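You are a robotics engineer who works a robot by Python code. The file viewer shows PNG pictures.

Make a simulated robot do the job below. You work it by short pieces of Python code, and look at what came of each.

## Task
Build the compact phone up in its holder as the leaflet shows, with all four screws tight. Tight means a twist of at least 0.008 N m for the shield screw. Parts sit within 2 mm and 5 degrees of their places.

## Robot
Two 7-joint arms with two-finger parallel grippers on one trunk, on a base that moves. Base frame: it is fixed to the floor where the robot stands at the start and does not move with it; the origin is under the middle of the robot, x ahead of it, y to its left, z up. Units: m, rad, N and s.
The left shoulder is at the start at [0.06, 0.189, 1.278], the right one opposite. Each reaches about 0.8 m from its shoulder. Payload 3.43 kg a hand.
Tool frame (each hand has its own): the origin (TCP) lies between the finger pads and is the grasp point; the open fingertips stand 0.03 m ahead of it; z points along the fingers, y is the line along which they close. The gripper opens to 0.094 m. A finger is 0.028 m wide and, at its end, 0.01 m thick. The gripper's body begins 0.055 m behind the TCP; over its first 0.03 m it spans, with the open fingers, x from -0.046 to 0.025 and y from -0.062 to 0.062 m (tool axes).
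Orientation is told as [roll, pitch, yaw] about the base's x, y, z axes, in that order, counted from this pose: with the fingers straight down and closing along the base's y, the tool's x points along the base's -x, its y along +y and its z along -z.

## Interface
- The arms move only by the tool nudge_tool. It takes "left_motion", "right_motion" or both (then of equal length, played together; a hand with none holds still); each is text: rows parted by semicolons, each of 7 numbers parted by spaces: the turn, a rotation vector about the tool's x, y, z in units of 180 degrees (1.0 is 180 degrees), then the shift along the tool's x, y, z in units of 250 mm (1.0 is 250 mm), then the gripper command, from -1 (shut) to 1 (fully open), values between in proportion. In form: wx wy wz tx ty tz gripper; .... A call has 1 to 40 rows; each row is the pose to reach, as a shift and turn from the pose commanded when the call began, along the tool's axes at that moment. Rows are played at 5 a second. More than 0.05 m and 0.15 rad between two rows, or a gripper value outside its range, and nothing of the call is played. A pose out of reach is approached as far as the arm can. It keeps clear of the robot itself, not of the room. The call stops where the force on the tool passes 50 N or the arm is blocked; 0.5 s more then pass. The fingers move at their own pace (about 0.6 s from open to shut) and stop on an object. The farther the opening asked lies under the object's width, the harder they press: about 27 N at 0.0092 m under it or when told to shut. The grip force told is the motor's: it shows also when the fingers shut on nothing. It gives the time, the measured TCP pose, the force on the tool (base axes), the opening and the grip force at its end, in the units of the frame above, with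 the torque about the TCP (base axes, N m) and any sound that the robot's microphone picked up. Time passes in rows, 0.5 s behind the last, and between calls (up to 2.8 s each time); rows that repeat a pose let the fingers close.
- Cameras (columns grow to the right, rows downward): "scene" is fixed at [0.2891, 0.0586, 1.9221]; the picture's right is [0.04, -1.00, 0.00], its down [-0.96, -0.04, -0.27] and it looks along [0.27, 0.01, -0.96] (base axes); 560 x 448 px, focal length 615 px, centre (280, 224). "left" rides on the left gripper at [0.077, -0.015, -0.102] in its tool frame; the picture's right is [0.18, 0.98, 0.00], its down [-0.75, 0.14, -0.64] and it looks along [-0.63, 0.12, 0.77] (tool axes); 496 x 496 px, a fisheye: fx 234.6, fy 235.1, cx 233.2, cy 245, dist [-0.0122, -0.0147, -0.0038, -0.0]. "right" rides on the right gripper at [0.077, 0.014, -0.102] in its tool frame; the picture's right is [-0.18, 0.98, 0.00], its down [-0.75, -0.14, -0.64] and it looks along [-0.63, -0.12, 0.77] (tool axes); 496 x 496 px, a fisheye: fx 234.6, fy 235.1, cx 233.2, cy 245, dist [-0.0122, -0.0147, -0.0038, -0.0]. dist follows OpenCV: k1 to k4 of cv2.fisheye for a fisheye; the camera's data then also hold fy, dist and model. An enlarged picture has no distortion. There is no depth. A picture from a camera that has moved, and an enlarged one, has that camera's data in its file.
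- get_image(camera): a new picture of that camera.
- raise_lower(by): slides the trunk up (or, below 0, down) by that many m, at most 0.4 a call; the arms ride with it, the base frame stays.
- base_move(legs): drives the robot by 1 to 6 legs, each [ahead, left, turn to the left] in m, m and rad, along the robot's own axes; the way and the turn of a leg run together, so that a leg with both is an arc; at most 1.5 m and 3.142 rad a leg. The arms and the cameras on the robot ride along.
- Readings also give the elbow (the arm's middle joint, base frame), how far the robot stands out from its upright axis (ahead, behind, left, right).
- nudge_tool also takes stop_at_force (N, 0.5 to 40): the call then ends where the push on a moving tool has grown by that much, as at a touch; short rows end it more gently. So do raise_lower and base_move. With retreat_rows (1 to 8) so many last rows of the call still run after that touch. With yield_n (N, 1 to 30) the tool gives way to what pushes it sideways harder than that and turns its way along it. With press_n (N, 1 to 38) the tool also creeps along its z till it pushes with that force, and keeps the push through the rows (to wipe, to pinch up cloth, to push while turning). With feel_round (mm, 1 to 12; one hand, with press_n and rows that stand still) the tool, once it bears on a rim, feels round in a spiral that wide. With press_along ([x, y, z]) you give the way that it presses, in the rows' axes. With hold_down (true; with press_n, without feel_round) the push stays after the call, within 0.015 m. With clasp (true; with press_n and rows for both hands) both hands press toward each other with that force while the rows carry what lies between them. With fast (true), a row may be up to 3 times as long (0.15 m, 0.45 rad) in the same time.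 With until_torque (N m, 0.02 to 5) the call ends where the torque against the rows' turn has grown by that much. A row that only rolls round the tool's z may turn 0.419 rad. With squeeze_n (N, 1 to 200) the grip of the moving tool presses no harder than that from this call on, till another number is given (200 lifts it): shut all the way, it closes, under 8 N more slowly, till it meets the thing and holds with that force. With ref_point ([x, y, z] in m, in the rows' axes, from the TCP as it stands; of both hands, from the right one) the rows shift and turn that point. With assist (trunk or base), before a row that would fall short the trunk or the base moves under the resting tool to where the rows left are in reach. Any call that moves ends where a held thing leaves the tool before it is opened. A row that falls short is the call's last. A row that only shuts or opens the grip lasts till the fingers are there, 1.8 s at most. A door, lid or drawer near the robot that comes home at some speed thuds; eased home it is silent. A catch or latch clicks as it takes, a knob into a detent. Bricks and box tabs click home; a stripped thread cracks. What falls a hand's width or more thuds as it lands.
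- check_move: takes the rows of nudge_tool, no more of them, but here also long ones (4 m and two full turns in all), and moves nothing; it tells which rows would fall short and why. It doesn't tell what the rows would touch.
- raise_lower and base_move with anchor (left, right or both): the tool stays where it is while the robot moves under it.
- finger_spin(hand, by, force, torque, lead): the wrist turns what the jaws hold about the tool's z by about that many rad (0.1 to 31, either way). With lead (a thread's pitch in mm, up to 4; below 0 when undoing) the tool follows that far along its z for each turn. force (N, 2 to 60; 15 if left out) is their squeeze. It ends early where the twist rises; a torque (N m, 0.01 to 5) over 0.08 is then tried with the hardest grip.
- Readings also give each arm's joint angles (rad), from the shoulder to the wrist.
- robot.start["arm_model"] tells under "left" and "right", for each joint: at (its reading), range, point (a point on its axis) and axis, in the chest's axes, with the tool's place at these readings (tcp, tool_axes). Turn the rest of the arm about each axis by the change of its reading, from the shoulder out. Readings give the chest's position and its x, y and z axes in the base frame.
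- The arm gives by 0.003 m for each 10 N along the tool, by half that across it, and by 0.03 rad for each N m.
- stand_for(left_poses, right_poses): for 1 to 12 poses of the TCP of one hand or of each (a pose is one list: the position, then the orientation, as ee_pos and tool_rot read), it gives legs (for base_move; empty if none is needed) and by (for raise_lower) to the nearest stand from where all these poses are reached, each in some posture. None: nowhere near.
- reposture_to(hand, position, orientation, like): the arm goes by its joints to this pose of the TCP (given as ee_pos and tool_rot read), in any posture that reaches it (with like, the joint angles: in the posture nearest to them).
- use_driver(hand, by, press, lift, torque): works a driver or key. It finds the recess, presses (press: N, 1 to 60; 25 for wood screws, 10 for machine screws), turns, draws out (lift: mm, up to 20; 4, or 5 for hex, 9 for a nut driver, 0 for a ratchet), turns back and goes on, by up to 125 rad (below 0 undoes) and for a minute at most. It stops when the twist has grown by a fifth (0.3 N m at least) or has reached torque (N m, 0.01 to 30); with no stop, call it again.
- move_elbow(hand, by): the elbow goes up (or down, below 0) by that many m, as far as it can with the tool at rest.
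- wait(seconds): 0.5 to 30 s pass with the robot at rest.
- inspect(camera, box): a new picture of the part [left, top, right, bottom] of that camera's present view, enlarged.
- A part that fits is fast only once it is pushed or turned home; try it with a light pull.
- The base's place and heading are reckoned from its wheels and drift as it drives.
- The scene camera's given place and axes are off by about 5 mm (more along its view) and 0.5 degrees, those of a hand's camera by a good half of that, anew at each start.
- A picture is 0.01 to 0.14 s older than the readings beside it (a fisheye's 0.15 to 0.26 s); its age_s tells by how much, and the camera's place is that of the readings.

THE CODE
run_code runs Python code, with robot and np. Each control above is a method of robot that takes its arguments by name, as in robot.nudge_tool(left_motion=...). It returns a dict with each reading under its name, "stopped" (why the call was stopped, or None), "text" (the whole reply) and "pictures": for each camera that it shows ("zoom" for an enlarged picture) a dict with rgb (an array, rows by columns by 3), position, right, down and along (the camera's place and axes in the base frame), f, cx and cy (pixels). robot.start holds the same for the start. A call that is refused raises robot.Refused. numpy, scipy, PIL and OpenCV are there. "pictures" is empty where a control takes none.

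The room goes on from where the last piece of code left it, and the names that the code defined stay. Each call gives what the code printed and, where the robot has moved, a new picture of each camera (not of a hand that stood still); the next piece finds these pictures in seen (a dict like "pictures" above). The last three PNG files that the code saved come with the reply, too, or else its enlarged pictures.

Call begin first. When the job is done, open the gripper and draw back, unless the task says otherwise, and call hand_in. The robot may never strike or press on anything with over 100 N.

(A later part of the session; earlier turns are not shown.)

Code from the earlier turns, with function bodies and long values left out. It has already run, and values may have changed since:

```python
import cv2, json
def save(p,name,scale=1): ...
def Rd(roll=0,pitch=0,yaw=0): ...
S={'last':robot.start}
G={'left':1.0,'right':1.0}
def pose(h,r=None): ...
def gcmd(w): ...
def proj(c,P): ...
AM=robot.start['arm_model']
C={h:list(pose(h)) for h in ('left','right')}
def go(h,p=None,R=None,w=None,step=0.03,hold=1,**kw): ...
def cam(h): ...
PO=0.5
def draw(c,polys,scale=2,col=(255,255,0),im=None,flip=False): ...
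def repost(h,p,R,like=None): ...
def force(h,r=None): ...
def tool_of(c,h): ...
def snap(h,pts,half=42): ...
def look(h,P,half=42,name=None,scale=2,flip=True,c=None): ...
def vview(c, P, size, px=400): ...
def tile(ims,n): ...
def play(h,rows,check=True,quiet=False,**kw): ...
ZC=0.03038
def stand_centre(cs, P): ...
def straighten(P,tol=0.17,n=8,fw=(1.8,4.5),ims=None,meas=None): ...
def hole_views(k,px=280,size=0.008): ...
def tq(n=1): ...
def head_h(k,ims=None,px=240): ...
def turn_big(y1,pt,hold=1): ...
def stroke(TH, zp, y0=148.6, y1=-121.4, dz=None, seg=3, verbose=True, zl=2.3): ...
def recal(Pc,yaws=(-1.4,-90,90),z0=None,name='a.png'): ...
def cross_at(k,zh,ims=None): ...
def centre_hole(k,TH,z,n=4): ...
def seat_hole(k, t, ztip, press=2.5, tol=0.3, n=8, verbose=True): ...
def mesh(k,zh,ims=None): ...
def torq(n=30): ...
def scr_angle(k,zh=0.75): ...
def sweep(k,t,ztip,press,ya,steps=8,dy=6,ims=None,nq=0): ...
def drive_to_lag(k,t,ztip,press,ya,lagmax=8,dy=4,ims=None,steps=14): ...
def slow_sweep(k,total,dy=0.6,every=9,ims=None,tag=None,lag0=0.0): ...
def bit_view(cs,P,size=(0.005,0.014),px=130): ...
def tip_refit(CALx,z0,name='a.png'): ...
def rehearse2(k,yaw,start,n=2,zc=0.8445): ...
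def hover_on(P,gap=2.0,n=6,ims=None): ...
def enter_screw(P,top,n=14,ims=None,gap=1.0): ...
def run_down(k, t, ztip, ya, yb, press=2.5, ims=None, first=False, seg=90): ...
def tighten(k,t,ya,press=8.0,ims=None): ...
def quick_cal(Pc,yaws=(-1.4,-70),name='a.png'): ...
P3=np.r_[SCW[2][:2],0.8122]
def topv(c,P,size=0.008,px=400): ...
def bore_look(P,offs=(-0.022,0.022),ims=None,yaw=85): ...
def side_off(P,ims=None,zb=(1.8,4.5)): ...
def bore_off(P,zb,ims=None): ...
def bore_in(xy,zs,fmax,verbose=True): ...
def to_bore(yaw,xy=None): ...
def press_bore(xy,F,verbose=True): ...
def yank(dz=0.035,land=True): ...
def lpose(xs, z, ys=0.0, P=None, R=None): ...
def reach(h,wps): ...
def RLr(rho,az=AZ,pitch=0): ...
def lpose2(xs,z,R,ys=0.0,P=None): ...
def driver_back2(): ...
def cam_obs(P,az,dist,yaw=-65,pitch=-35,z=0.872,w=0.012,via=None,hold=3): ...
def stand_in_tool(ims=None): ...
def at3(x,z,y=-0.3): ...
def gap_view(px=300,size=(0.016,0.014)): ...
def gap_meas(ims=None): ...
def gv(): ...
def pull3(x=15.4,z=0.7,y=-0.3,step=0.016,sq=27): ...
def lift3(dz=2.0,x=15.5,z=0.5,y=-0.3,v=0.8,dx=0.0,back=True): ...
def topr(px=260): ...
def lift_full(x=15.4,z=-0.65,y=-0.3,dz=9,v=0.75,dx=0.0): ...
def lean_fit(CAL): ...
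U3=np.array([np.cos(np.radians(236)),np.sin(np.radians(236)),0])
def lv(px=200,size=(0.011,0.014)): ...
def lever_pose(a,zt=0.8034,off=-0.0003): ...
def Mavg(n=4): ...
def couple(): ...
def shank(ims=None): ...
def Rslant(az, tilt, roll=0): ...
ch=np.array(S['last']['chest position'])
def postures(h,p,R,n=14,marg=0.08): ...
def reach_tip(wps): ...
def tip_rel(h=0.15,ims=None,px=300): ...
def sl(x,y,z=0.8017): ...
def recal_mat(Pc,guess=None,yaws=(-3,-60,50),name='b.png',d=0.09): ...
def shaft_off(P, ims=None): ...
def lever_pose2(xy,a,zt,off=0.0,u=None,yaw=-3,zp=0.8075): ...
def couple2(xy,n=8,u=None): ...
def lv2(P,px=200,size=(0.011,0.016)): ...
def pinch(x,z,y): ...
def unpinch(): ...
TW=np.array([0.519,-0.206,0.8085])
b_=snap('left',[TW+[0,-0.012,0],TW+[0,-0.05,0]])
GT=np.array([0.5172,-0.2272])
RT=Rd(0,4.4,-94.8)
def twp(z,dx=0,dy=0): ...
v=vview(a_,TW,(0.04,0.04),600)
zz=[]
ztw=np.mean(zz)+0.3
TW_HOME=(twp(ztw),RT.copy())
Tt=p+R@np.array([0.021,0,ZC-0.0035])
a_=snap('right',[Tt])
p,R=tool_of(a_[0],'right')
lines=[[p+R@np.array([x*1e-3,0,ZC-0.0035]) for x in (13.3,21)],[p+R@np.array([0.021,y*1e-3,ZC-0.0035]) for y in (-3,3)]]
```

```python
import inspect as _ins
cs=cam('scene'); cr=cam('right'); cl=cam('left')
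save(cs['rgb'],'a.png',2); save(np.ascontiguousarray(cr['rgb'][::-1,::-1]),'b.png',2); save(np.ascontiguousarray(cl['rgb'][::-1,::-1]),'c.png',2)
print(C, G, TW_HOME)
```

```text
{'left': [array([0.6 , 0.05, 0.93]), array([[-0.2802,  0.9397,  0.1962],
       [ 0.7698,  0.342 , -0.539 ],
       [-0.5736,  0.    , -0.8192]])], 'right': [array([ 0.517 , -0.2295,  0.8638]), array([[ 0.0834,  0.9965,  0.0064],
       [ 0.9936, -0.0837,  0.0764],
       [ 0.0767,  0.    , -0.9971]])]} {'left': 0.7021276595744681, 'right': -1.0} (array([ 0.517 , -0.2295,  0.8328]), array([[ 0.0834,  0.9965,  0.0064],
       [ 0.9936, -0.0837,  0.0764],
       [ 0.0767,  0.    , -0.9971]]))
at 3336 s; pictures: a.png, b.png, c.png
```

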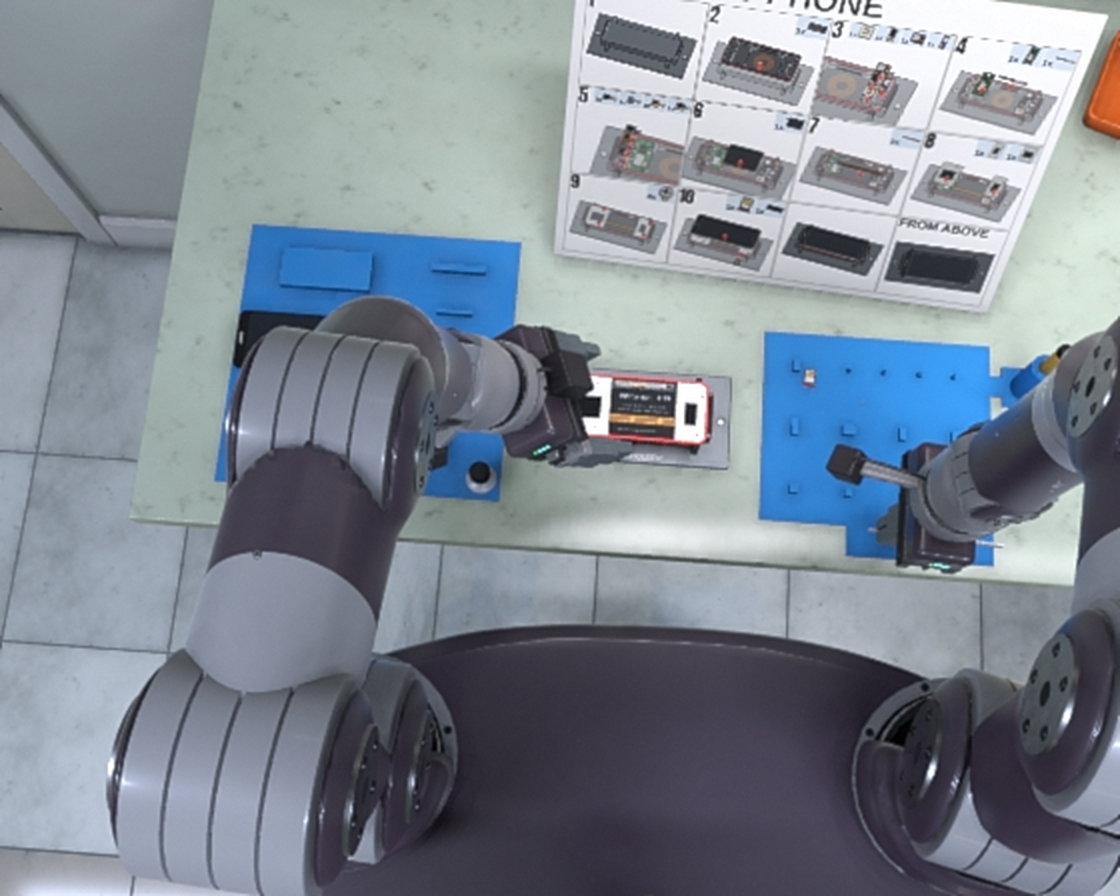

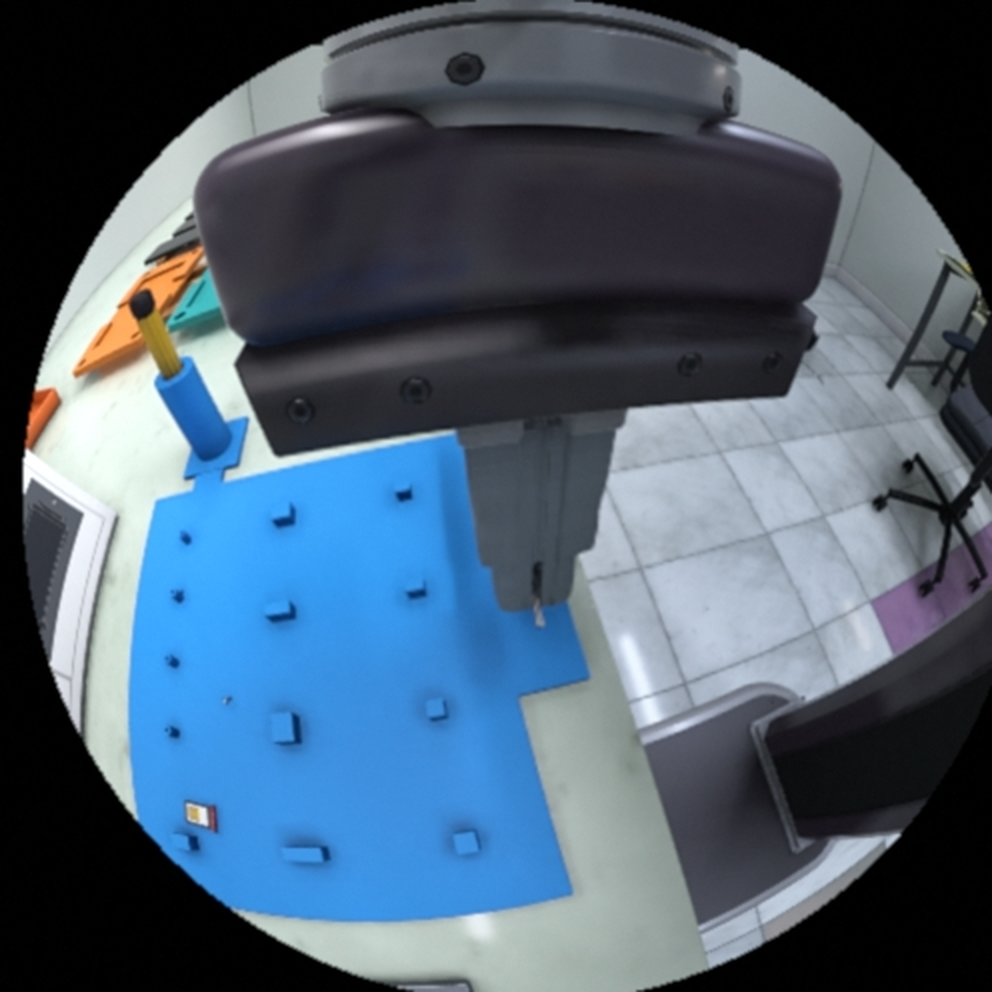

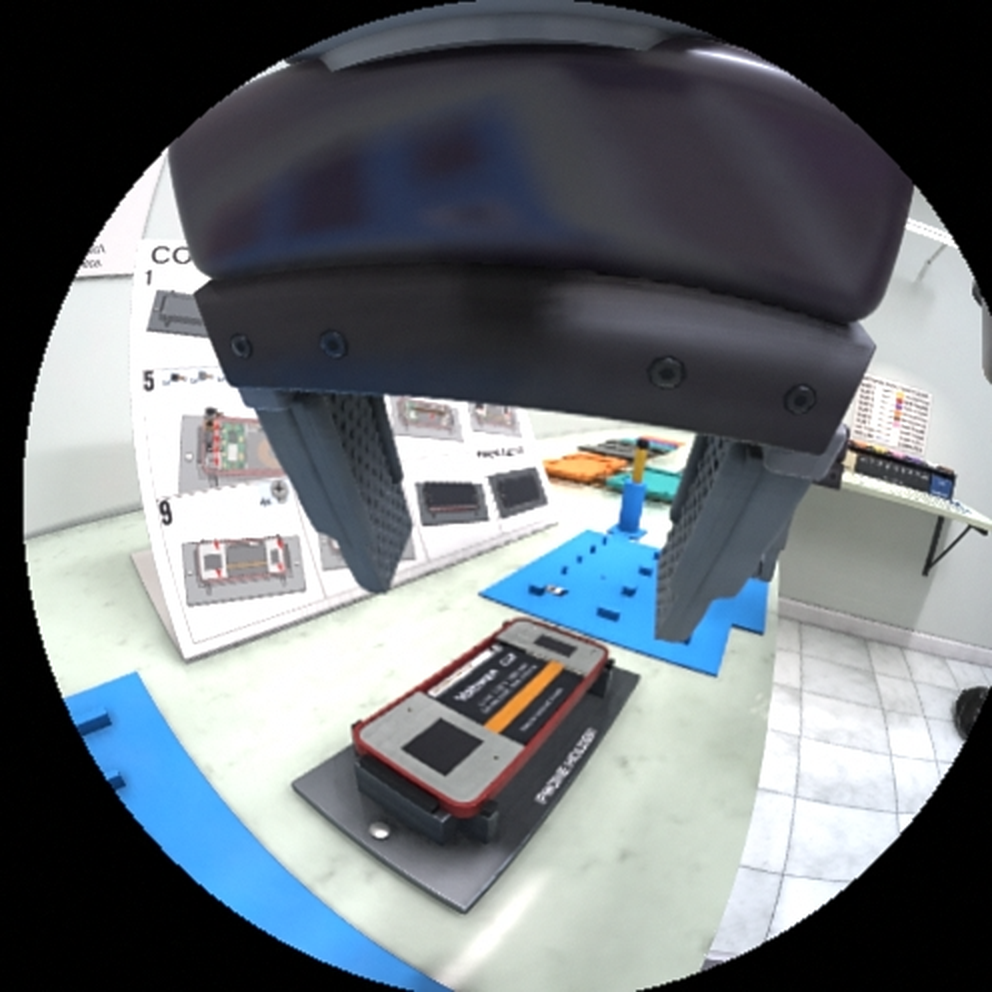

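```python
r=play('right',[(C['right'][0],C['right'][1],-1.0)]*4,check=False,squeeze_n=200)
go('right',np.array([0.56,-0.23,0.97]),Rd(0,0,-90),hold=1)
print(S['last']['right_joint angles'], S['last'].get('chest_position'), ch)
print([k for k in S['last'].keys()])
print(P3,U3)
for yaw in [135,146]:
    R=Rd(0,-14,yaw); print(R.round(3))
    tip=np.r_[P3[:2],0.8035]+U3*0.0036
    p=tip-R@np.array([0.0213,0,ZC-0.002])
    print(yaw,p)
    for q in postures('right',p,R): print(q.round(2))
print(AM['right']['range'])
```

```text
right at [ 0.517  -0.2295  0.8638] [  0.    4.4 -94.8] err [0.2 0.4 2. ] [0.  0.1 0.1] F [-0.44, -0.23, -0.33] w 0.0012 gf 17.1
right at [ 0.56 -0.23  0.97] [  0.   0. -90.] err [-0.4 -1.5  1.4] [ 0.3  0.1 -0.1] F [0.0, -0.6, 0.2] w 0.0012 gf 16.8
[0.162, 0.672, -0.003, 2.47, 1.028, 0.005, 0.382] None [0.2436 0.0006 1.2194]
['stopped', 'text', 'time', 'left_ee_pos', 'left_tool_rot', 'left_force', 'left_wrist_torque', 'left_gripper_width', 'left_gripper_force', 'left_joint angles', 'left_elbow', 'right_ee_pos', 'right_tool_rot', 'right_force', 'right_wrist_torque', 'right_gripper_width', 'right_gripper_force', 'right_joint angles', 'right_elbow', "right joints allow a turn about the tool's z of", 'trunk travel left (down, up)', 'robot x, y, heading', 'stands out', 'chest position', 'chest axes', 'pictures']
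[ 0.6777 -0.2646  0.8122] [-0.5592 -0.829   0.    ]
[[ 0.686 -0.707 -0.171]
 [-0.686 -0.707  0.171]
 [-0.242  0.    -0.97 ]]
135 [ 0.666  -0.2579  0.8362]
[ 0.26  1.05  0.4   1.39  0.25  0.52 -2.84]
[[ 0.804 -0.559 -0.201]
 [-0.543 -0.829  0.135]
 [-0.242  0.    -0.97 ]]
146 [ 0.6643 -0.2599  0.8362]
[ 0.24  0.94  0.65  1.19  0.15  0.6  -2.92]
[[-2.25147, 2.25147], [-0.31416, 2.70526], [-0.45379, 1.65806], [0.03491, 2.56563], [-2.86234, 2.86234], [-2.00713, 0.95993], [-3.00197, 3.00197]]
at 3338 s; pictures: scene, right
```

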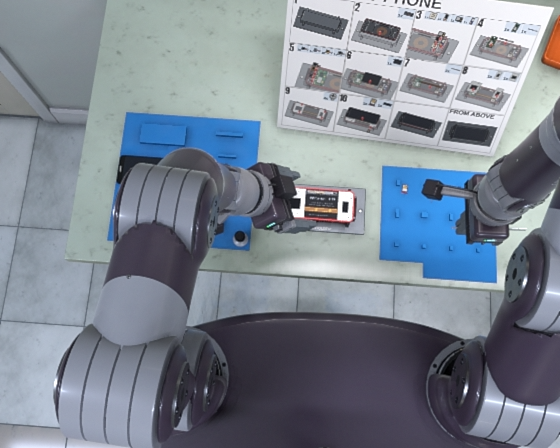

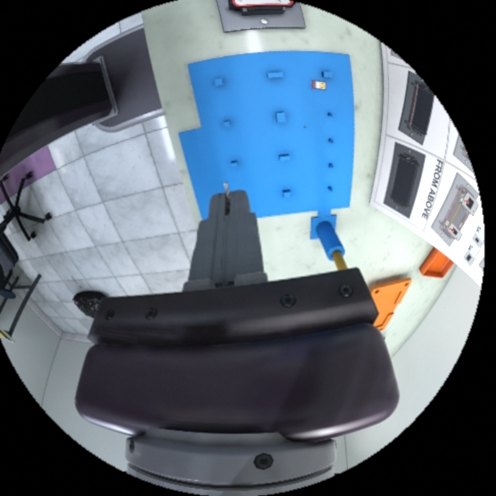

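```python
go('right',np.array([0.61,-0.24,0.975]),Rd(0,0,-90),hold=0)
repost('right',np.array([0.61,-0.24,0.975]),Rd(0,0,-90),like=[0.1,0.7,0.5,1.9,0,0.25,0.8])
for y in [-20,50,120]:
    go('right',np.array([0.61,-0.24,0.975]),Rd(0,0,y),hold=0,quiet=True)
    print(S['last']['right_joint angles'])
go('right',np.array([0.63,-0.23,0.93]),Rd(0,-14,135),hold=3)
print(S['last']['right_joint angles'], S['last']['chest position'])
```

```text
right at [ 0.61  -0.24   0.975] [  0.   0. -90.] err [-1.2 -0.8  1.5] [ 0.3  0.1 -0.1] F [-0.6, 0.0, 0.3] w 0.0012 gf 16.6
right t=3342.1 p [ 0.6089 -0.2405  0.9766] rpy [  0.     0.34 -90.07] F [0.3, -0.5, -0.6] w 0.0012 gf 16.5 stopped None
[0.166, 0.726, -0.272, 2.419, 0.017, 0.265, 1.389]
[0.162, 0.703, -0.22, 2.393, 0.003, 0.265, 0.178]
[0.161, 0.677, -0.171, 2.372, -0.005, 0.264, -1.028]
[0.162, 0.66, -0.127, 2.344, -0.002, 0.269, -2.251]
right at [ 0.63 -0.23  0.93] [  0. -14. 135.] err [-1.2 -0.3 -1.3] [ 0.2  0.2 -0.1] F [0.47, 0.19, -0.57] w 0.0012 gf 16.9
[0.208, 0.89, -0.126, 2.08, 0.274, 0.52, -2.817] [0.2431, 0.0001, 1.1863]
at 3353 s; pictures: scene, right
```

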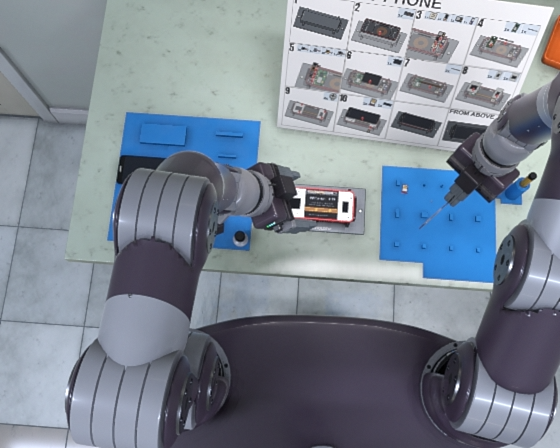

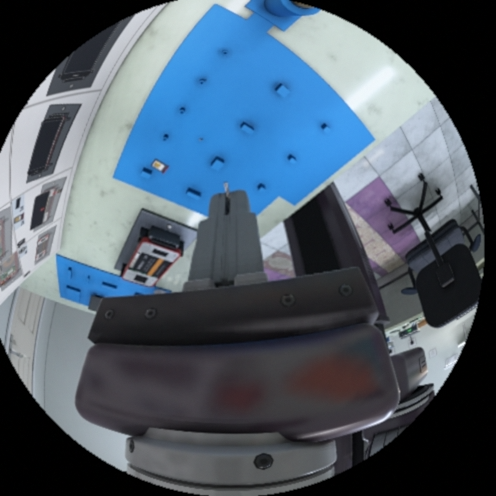

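```python
TT=np.array([0.0213,0,ZC-0.002]); FK={'yaw':140,'pitch':-15,'off':np.zeros(3)}
T3=np.array([-U3[1],U3[0],0])
def fkR(): return Rd(0,FK['pitch'],FK['yaw'])
def fkp(s,r,z): return np.r_[P3[:2],0.8035]+(s*T3+r*U3+np.array([0,0,z]))*1e-3+FK['off']-fkR()@TT
print(T3,reach('right',[(fkp(-12,3.6,20),fkR()),(fkp(0,3.6,0),fkR())]))
go('right',fkp(-12,3.6,25),fkR(),hold=0,quiet=True)
go('right',fkp(-12,3.6,7),fkR(),hold=4,step=0.005,stop_at_force=4)
print(S['last']['right_joint angles'])
z=look('right',np.r_[P3[:2],0.806]+U3*0.002-T3*0.005,half=42,name='a.png',scale=2)
```

```text
[ 0.829  -0.5592  0.    ] every row is in reach
right at [ 0.6556 -0.2524  0.8434] [  0. -15. 140.] err [ 2.2 -1.  -0.9] [ 0.1  0.3 -0.1] F [-0.26, -0.33, -0.26] w 0.0012 gf 17.1
[0.241, 1.171, -0.094, 1.799, 0.234, 0.515, -2.904]
at 3356 s; pictures: scene, right, a.png
```

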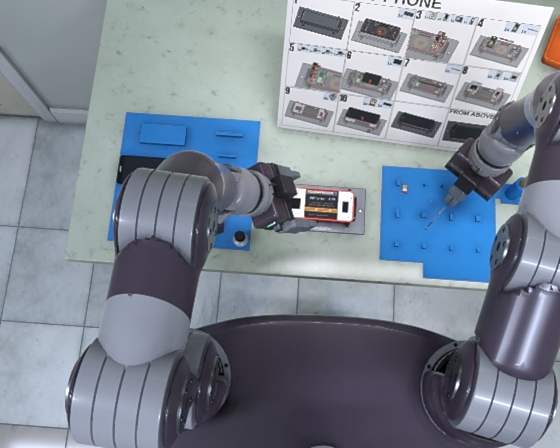

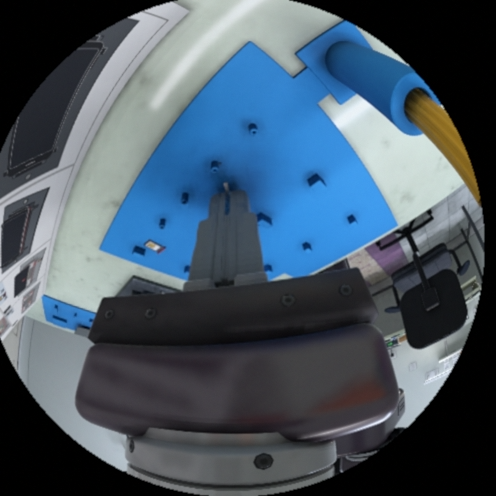

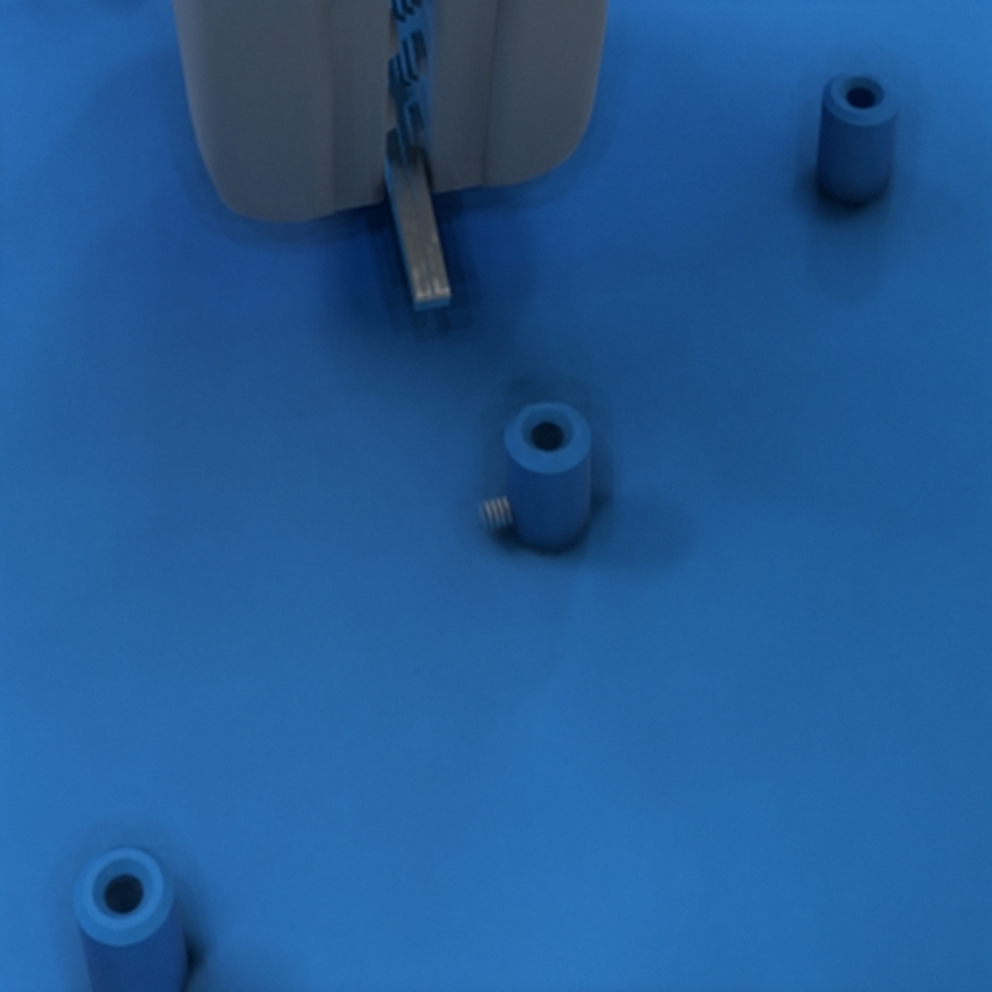

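```python
ims=[]
for z_ in [4,3,2,1,0,-1,-2]:
    r=go('right',fkp(-12,3.6,z_),fkR(),hold=4,step=0.005,quiet=True); F=force('right')
    pm,Rm=pose('right'); print(z_,F,((pm+Rm@TT-np.r_[P3[:2],0.8035])*1e3).round(2))
    if F[2]>1.2: break
z=look('right',np.r_[P3[:2],0.806]+U3*0.002-T3*0.005,half=42,name='a.png',scale=2)
```

```text
4 [-0.19  0.01 -0.16] [-11.25   3.37   4.92]
3 [-0.07 -0.01 -0.08] [-12.05   2.97   3.02]
2 [-0.02  0.05 -0.24] [-12.05   3.37   1.52]
1 [-0.17  0.13 -0.03] [-12.45   3.27   1.12]
0 [ 0.13 -0.05  0.28] [-12.25   2.87   0.32]
-1 [-0.62  0.57  5.15] [-12.26   2.98   0.25]
at 3363 s; pictures: scene, right, a.png
```

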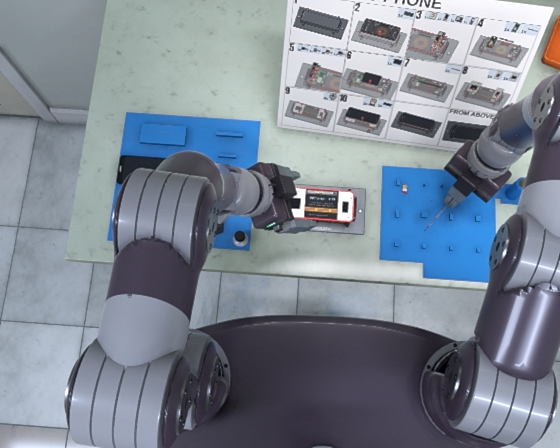

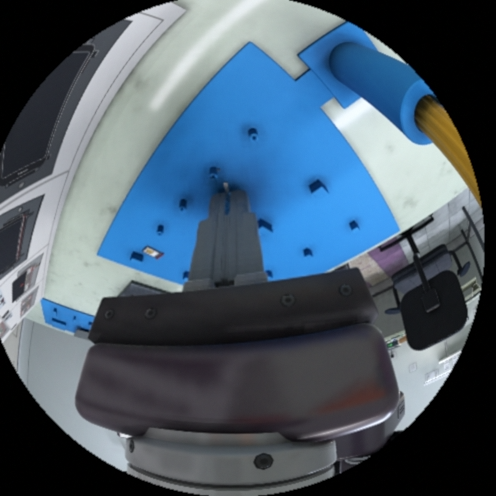

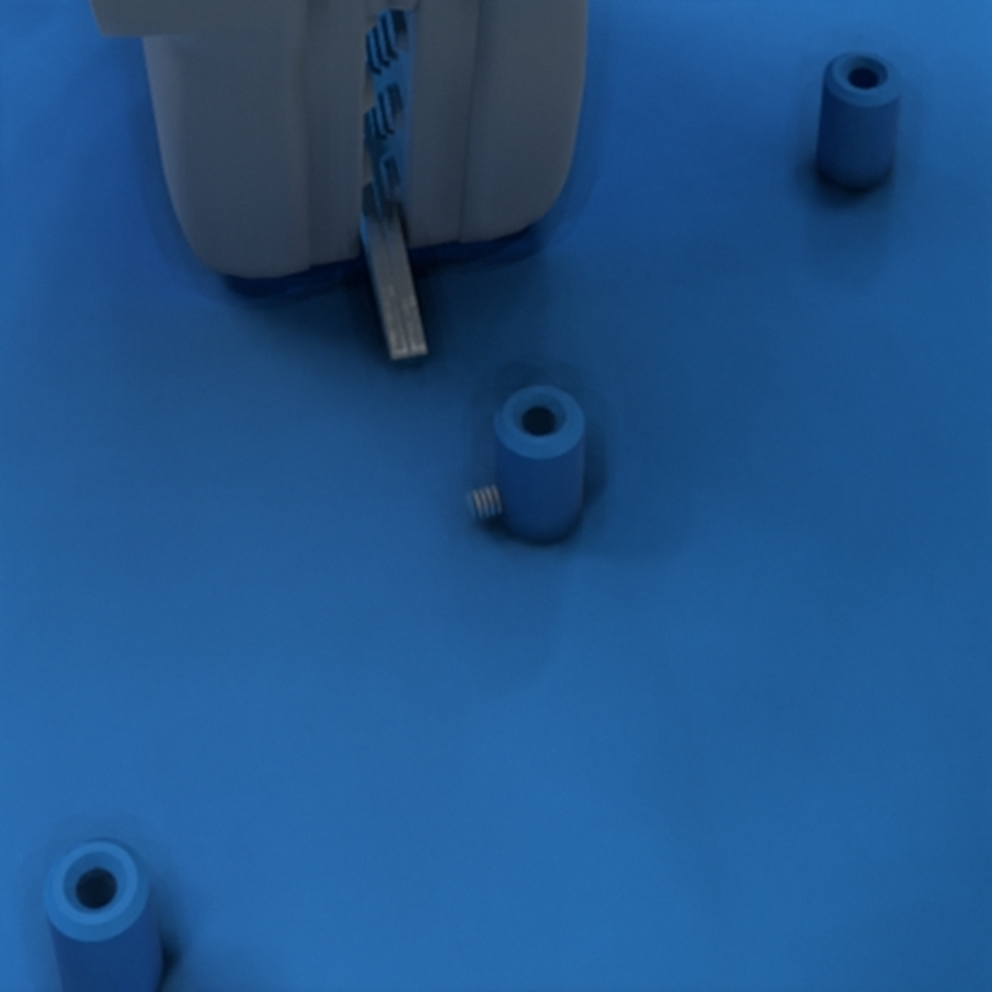

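```python
def fview(zp=1.6,size=0.024,px=480,s0=-3,r0=2,ref=True):
    c=snap('right',[np.r_[P3[:2],0.806]+U3*0.002-T3*0.003])[0]
    try: s=stand_centre([c],P3) if ref else P3
    except Exception as e: s=P3
    O=np.r_[s[:2],0.8035+zp*1e-3]
    g_=(np.arange(px)+0.5-px/2)*size/px; A_,B_=np.meshgrid(g_+s0*1e-3,-g_+r0*1e-3,indexing='ij')
    uv=np.float32(proj(c,O+A_[...,None]*T3+B_[...,None]*U3)); im=cv2.remap(c['rgb'],uv[...,0]-PO,uv[...,1]-PO,cv2.INTER_CUBIC)
    im=np.uint8(255*(im/255.)**0.6).copy(); k=px/size*1e-3
    for rr in range(-8,14,2):
        u=int(px/2-(rr-r0)*k); cv2.line(im,(u,0),(u,8),(255,255,0),1); cv2.putText(im,str(rr),(u-5,20),0,0.35,(255,255,0))
    for ss in range(-14,10,2):
        v=int(px/2+(ss-s0)*k); cv2.line(im,(0,v),(8,v),(255,255,0),1); cv2.putText(im,str(ss),(10,v+4),0,0.35,(255,255,0))
    cv2.circle(im,(int(px/2+r0*k),int(px/2-s0*k)),int(2.4*k),(255,0,0),1)
    print('stand shift',((s-P3)*1e3).round(2))
    return im,c
go('right',fkp(-12,3.6,-0.3),fkR(),hold=4,step=0.005)
im,c=fview(); save(im,'a.png',2)
```

```text
right at [ 0.6556 -0.2524  0.8361] [  0. -15. 140.] err [-0.  -0.8  0.6] [0.  0.3 0. ] F [-1.67, 0.55, 3.3] w 0.0012 gf 17.1
stand shift [-0.55 -1.03  0.  ]
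at 3364 s; pictures: scene, a.png
```

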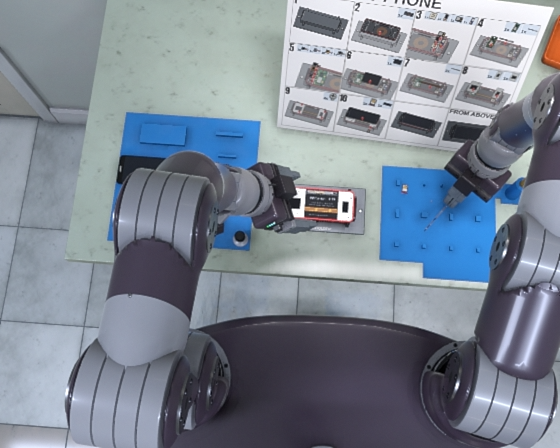

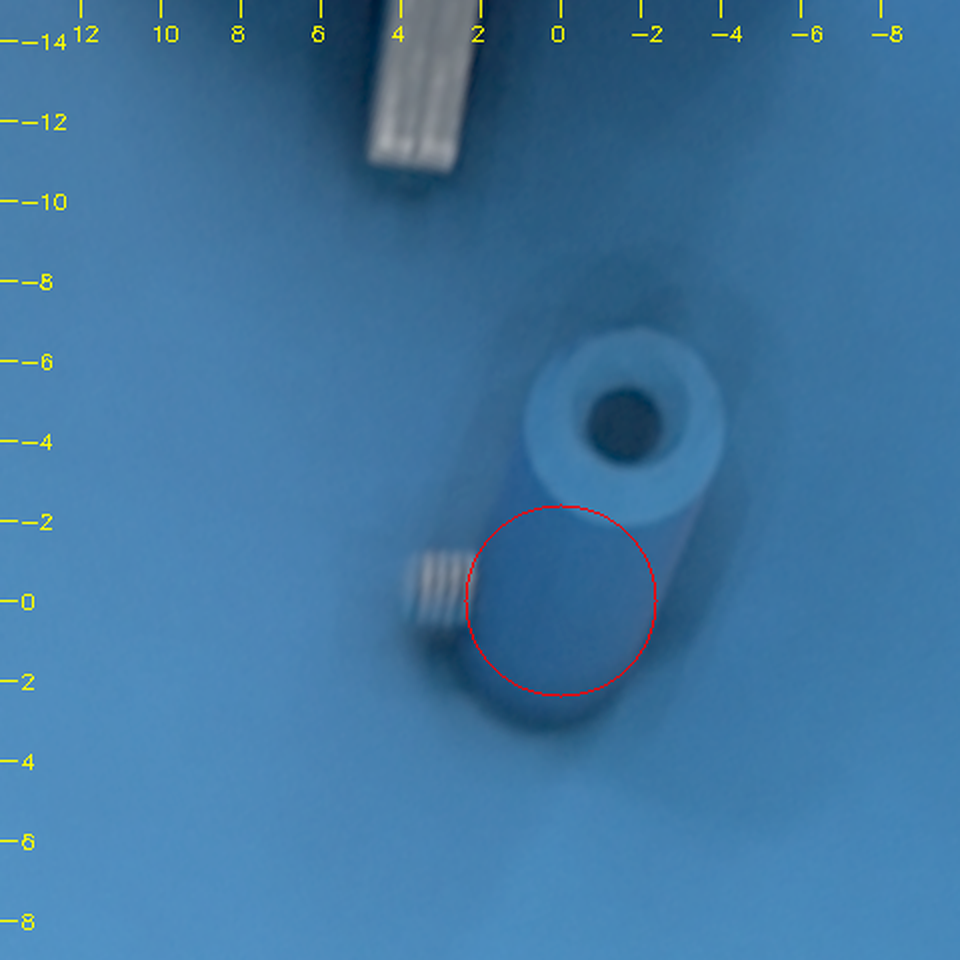

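```python
def fstep(s,r,z,ims=None,hold=4,step=0.001,**kw):
    go('right',fkp(s,r,z),fkR(),hold=hold,step=step,quiet=True,**kw); F=force('right'); pm,Rm=pose('right'); d=(pm+Rm@TT-np.r_[P3[:2],0.8035])*1e3
    print((s,r,z),'meas s,r,z',np.round([d@T3,d@U3,d[2]],2),'F s,r,z',np.round([F@T3,F@U3,F[2]],2),'w',S['last']['right_gripper_width'])
    if ims is not None: ims.append(fview(size=0.016,px=320,s0=-1)[0])
    return F
ims=[]
fstep(-11,3.5,0.8)
fstep(-4,3.5,0.6,ims,step=0.002)
fstep(-3,3.4,-0.2,ims)
fstep(-1.5,3.3,-0.3,ims)
save(tile(ims,3),'a.png',1.5)
```

```text
(-11, 3.5, 0.8) meas s,r,z [-10.26   3.06  -0.08] F s,r,z [-0.03 -0.1  -0.08] w 0.0012
(-4, 3.5, 0.6) meas s,r,z [-4.85  4.47  0.02] F s,r,z [-0.38  0.19 -0.2 ] w 0.0012
stand shift [-0.48 -0.76  0.  ]
(-3, 3.4, -0.2) meas s,r,z [-2.55  3.04  0.02] F s,r,z [-0.08 -0.02  1.24] w 0.0012
stand shift [-2.35  0.86  0.  ]
(-1.5, 3.3, -0.3) meas s,r,z [-1.68  3.43  1.02] F s,r,z [-1.7   0.99  3.  ] w 0.0012
stand shift [-0.59 -0.22  0.  ]
at 3370 s; pictures: scene, right, a.png
```

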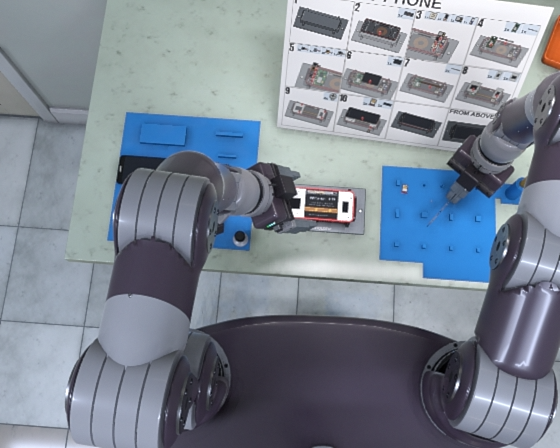

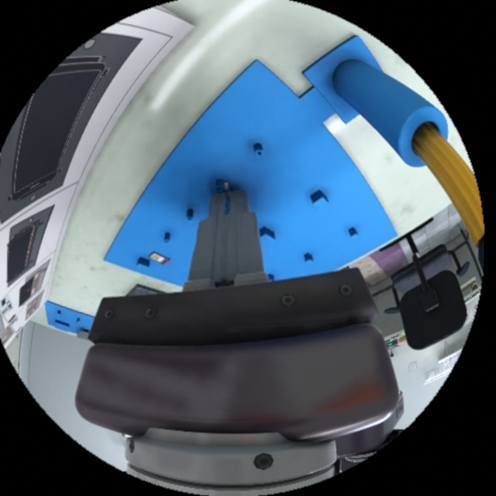

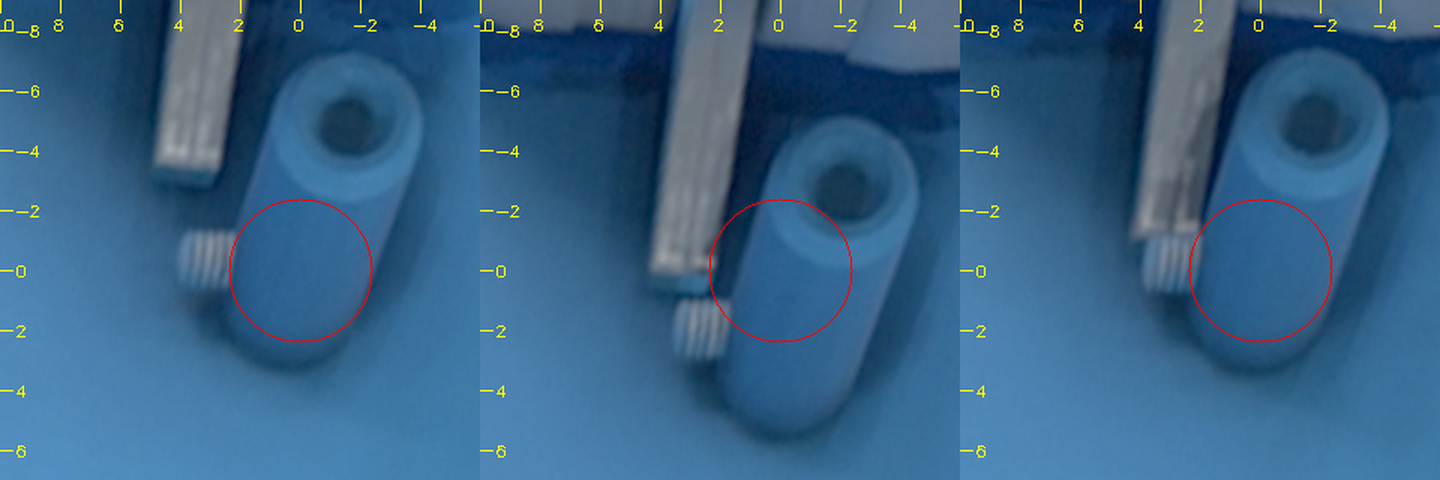

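```python
ims=[]
for s_ in [-0.5,0.5,1.5,2.5]:
    F=fstep(s_,3.3,-0.5,ims)
    if np.linalg.norm(F)>14: break
save(tile(ims,2),'a.png',1.5)
```

```text
(-0.5, 3.3, -0.5) meas s,r,z [-0.26  3.14  0.42] F s,r,z [-2.97  0.5   2.64] w 0.0012
stand shift [-0.17 -0.54  0.  ]
(0.5, 3.3, -0.5) meas s,r,z [0.27 3.26 0.35] F s,r,z [-4.04  0.08  3.37] w 0.0012
stand shift [-0.19 -0.28  0.  ]
(1.5, 3.3, -0.5) meas s,r,z [0.92 3.25 0.53] F s,r,z [-5.4   0.34  3.64] w 0.0012
stand shift [ 0.2  -0.45  0.  ]
(2.5, 3.3, -0.5) meas s,r,z [1.05 3.17 0.52] F s,r,z [-7.08  1.22  4.05] w 0.0012
stand shift [-1.64  1.21  0.  ]
at 3374 s; pictures: scene, a.png
```

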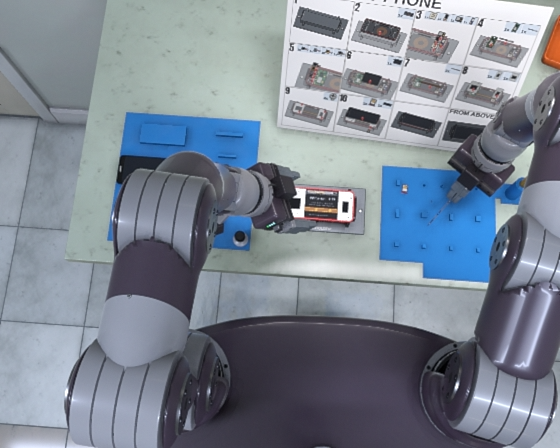

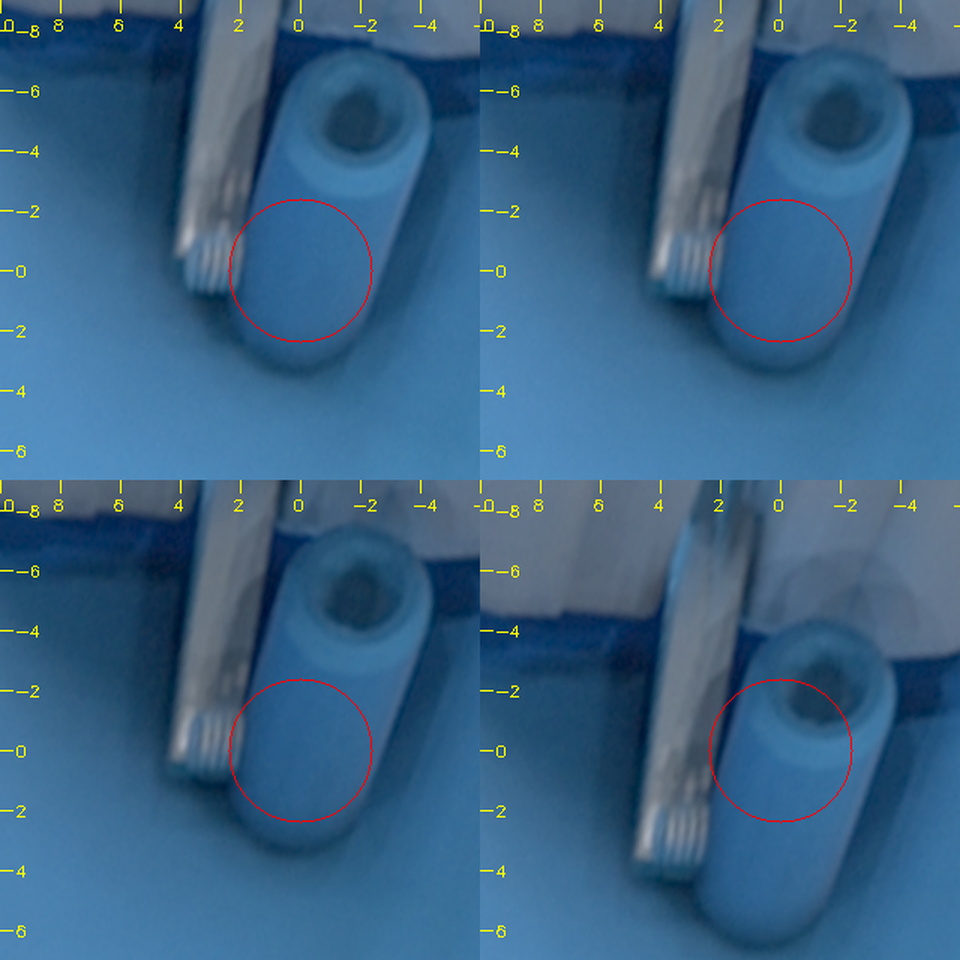

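```python
_fv=fview
def fview(zp=1.6,size=0.024,px=480,s0=-3,r0=2,ref=False):
    c=snap('right',[np.r_[P3[:2],0.806]+U3*0.002-T3*0.003])[0]
    O=np.r_[P3[:2]+[-0.0003,-0.0005],0.8035+zp*1e-3]
    g_=(np.arange(px)+0.5-px/2)*size/px; A_,B_=np.meshgrid(g_+s0*1e-3,-g_+r0*1e-3,indexing='ij')
    uv=np.float32(proj(c,O+A_[...,None]*T3+B_[...,None]*U3)); im=cv2.remap(c['rgb'],uv[...,0]-PO,uv[...,1]-PO,cv2.INTER_CUBIC)
    im=np.uint8(255*(im/255.)**0.6).copy(); k=px/size*1e-3
    for rr in range(-8,14,2):
        u=int(px/2-(rr-r0)*k); cv2.line(im,(u,0),(u,8),(255,255,0),1); cv2.putText(im,str(rr),(u-5,20),0,0.35,(255,255,0))
    for ss in range(-14,10,2):
        v=int(px/2+(ss-s0)*k); cv2.line(im,(0,v),(8,v),(255,255,0),1); cv2.putText(im,str(ss),(10,v+4),0,0.35,(255,255,0))
    return im,c
ims=[]
for s_,z_ in [(2.6,0.1),(2.6,0.6),(2.6,1.1),(2.6,1.6)]:
    F=fstep(s_,3.3,z_,ims)
    if np.linalg.norm(F)>14: break
save(tile(ims,2),'a.png',1.5)
```

```text
(2.6, 3.3, 0.1) meas s,r,z [1.19 3.2  0.62] F s,r,z [-6.55  1.16  1.29] w 0.0012
(2.6, 3.3, 0.6) meas s,r,z [1.25 3.28 0.62] F s,r,z [-6.11  1.23  1.35] w 0.0012
(2.6, 3.3, 1.1) meas s,r,z [1.26 3.26 0.59] F s,r,z [-5.76  1.04 -1.31] w 0.0012
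(2.6, 3.3, 1.6) meas s,r,z [1.32 3.35 0.59] F s,r,z [-6.06  0.72 -1.85] w 0.0012
at 3379 s; pictures: scene, a.png
```

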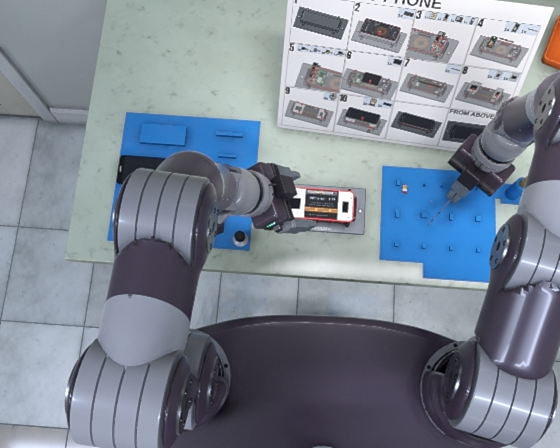

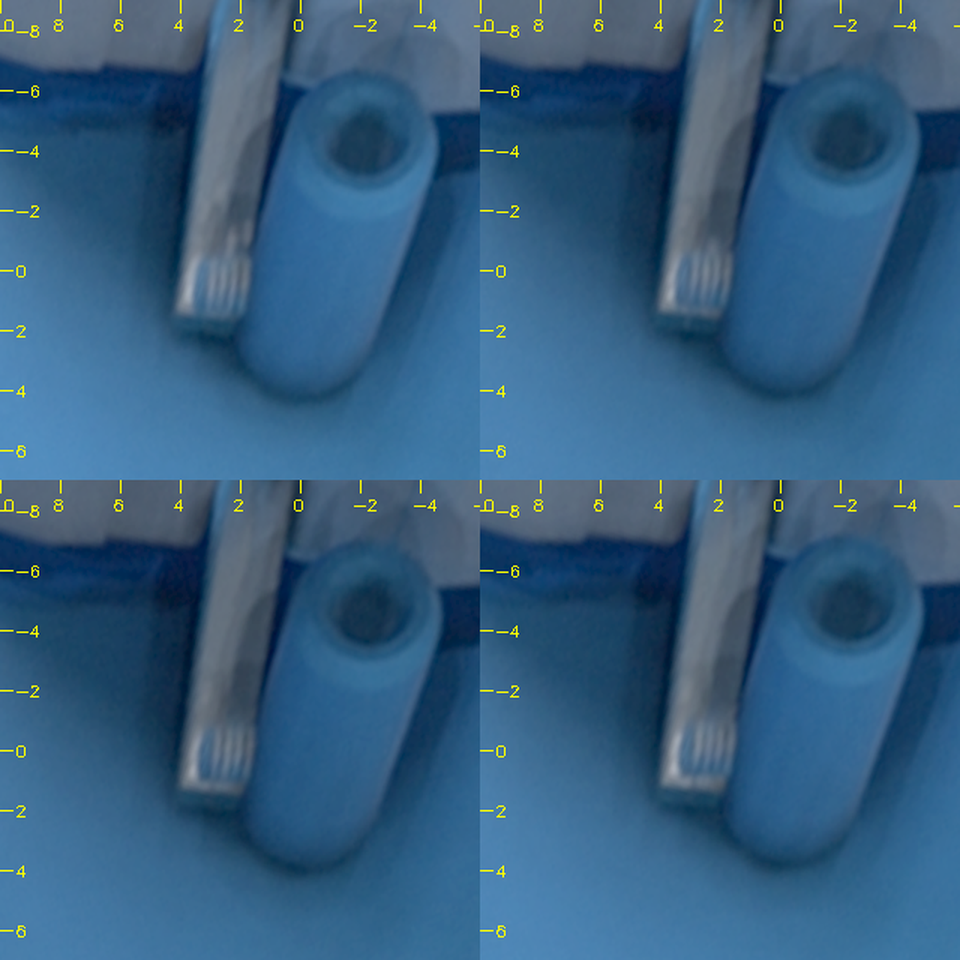

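```python
ims=[]
for s_,z_ in [(2.6,2.2),(2.6,2.8),(2.6,3.4),(2.6,4.0)]:
    F=fstep(s_,3.3,z_,ims)
    if np.linalg.norm(F)>14: break
save(tile(ims,2),'a.png',1.5)
```

```text
(2.6, 3.3, 2.2) meas s,r,z [1.46 3.32 0.59] F s,r,z [-5.61  0.88 -4.19] w 0.0012
(2.6, 3.3, 2.8) meas s,r,z [0.24 2.93 0.79] F s,r,z [-5.2   0.32 -4.6 ] w 0.0012
(2.6, 3.3, 3.4) meas s,r,z [0.31 2.95 0.86] F s,r,z [-4.71  0.23 -7.04] w 0.0012
(2.6, 3.3, 4.0) meas s,r,z [-0.18  2.85  0.99] F s,r,z [-4.68  0.23 -8.14] w 0.0012
at 3383 s; pictures: scene, a.png
```

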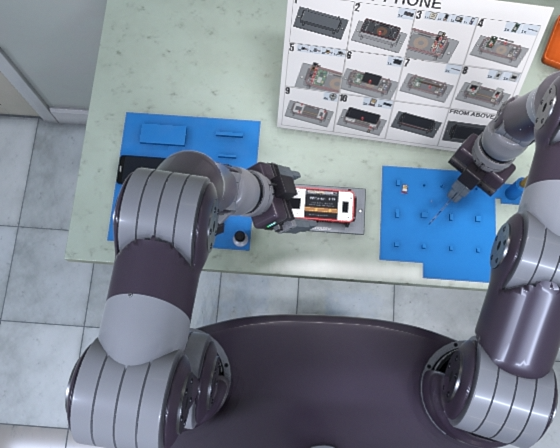

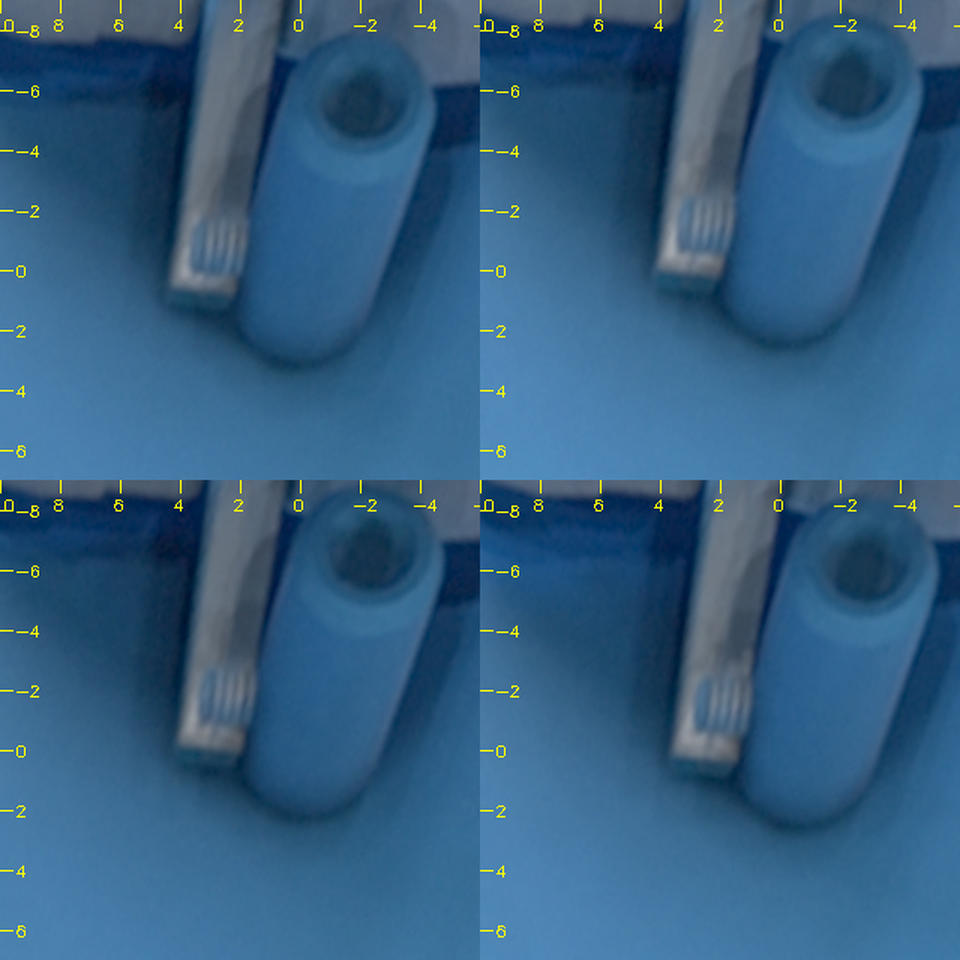

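```python
ims=[]
for s_,z_ in [(2.8,4.6),(2.8,5.2),(2.8,5.8),(2.8,6.4)]:
    F=fstep(s_,3.2,z_,ims)
    if np.linalg.norm(F)>17 or F[2]>-3: break
save(tile(ims,2),'a.png',1.5)
```

```text
(2.8, 3.2, 4.6) meas s,r,z [-0.12  2.94  1.09] F s,r,z [-4.43  0.49 -6.92] w 0.0012
(2.8, 3.2, 5.2) meas s,r,z [0.82 4.69 2.22] F s,r,z [-3.42 -0.99 -7.4 ] w 0.0012
(2.8, 3.2, 5.8) meas s,r,z [0.91 4.64 2.54] F s,r,z [-2.68  0.36 -7.08] w 0.0012
(2.8, 3.2, 6.4) meas s,r,z [1.16 3.9  3.55] F s,r,z [-1.77  1.65 -6.59] w 0.0012
at 3387 s; pictures: scene, right, a.png
```

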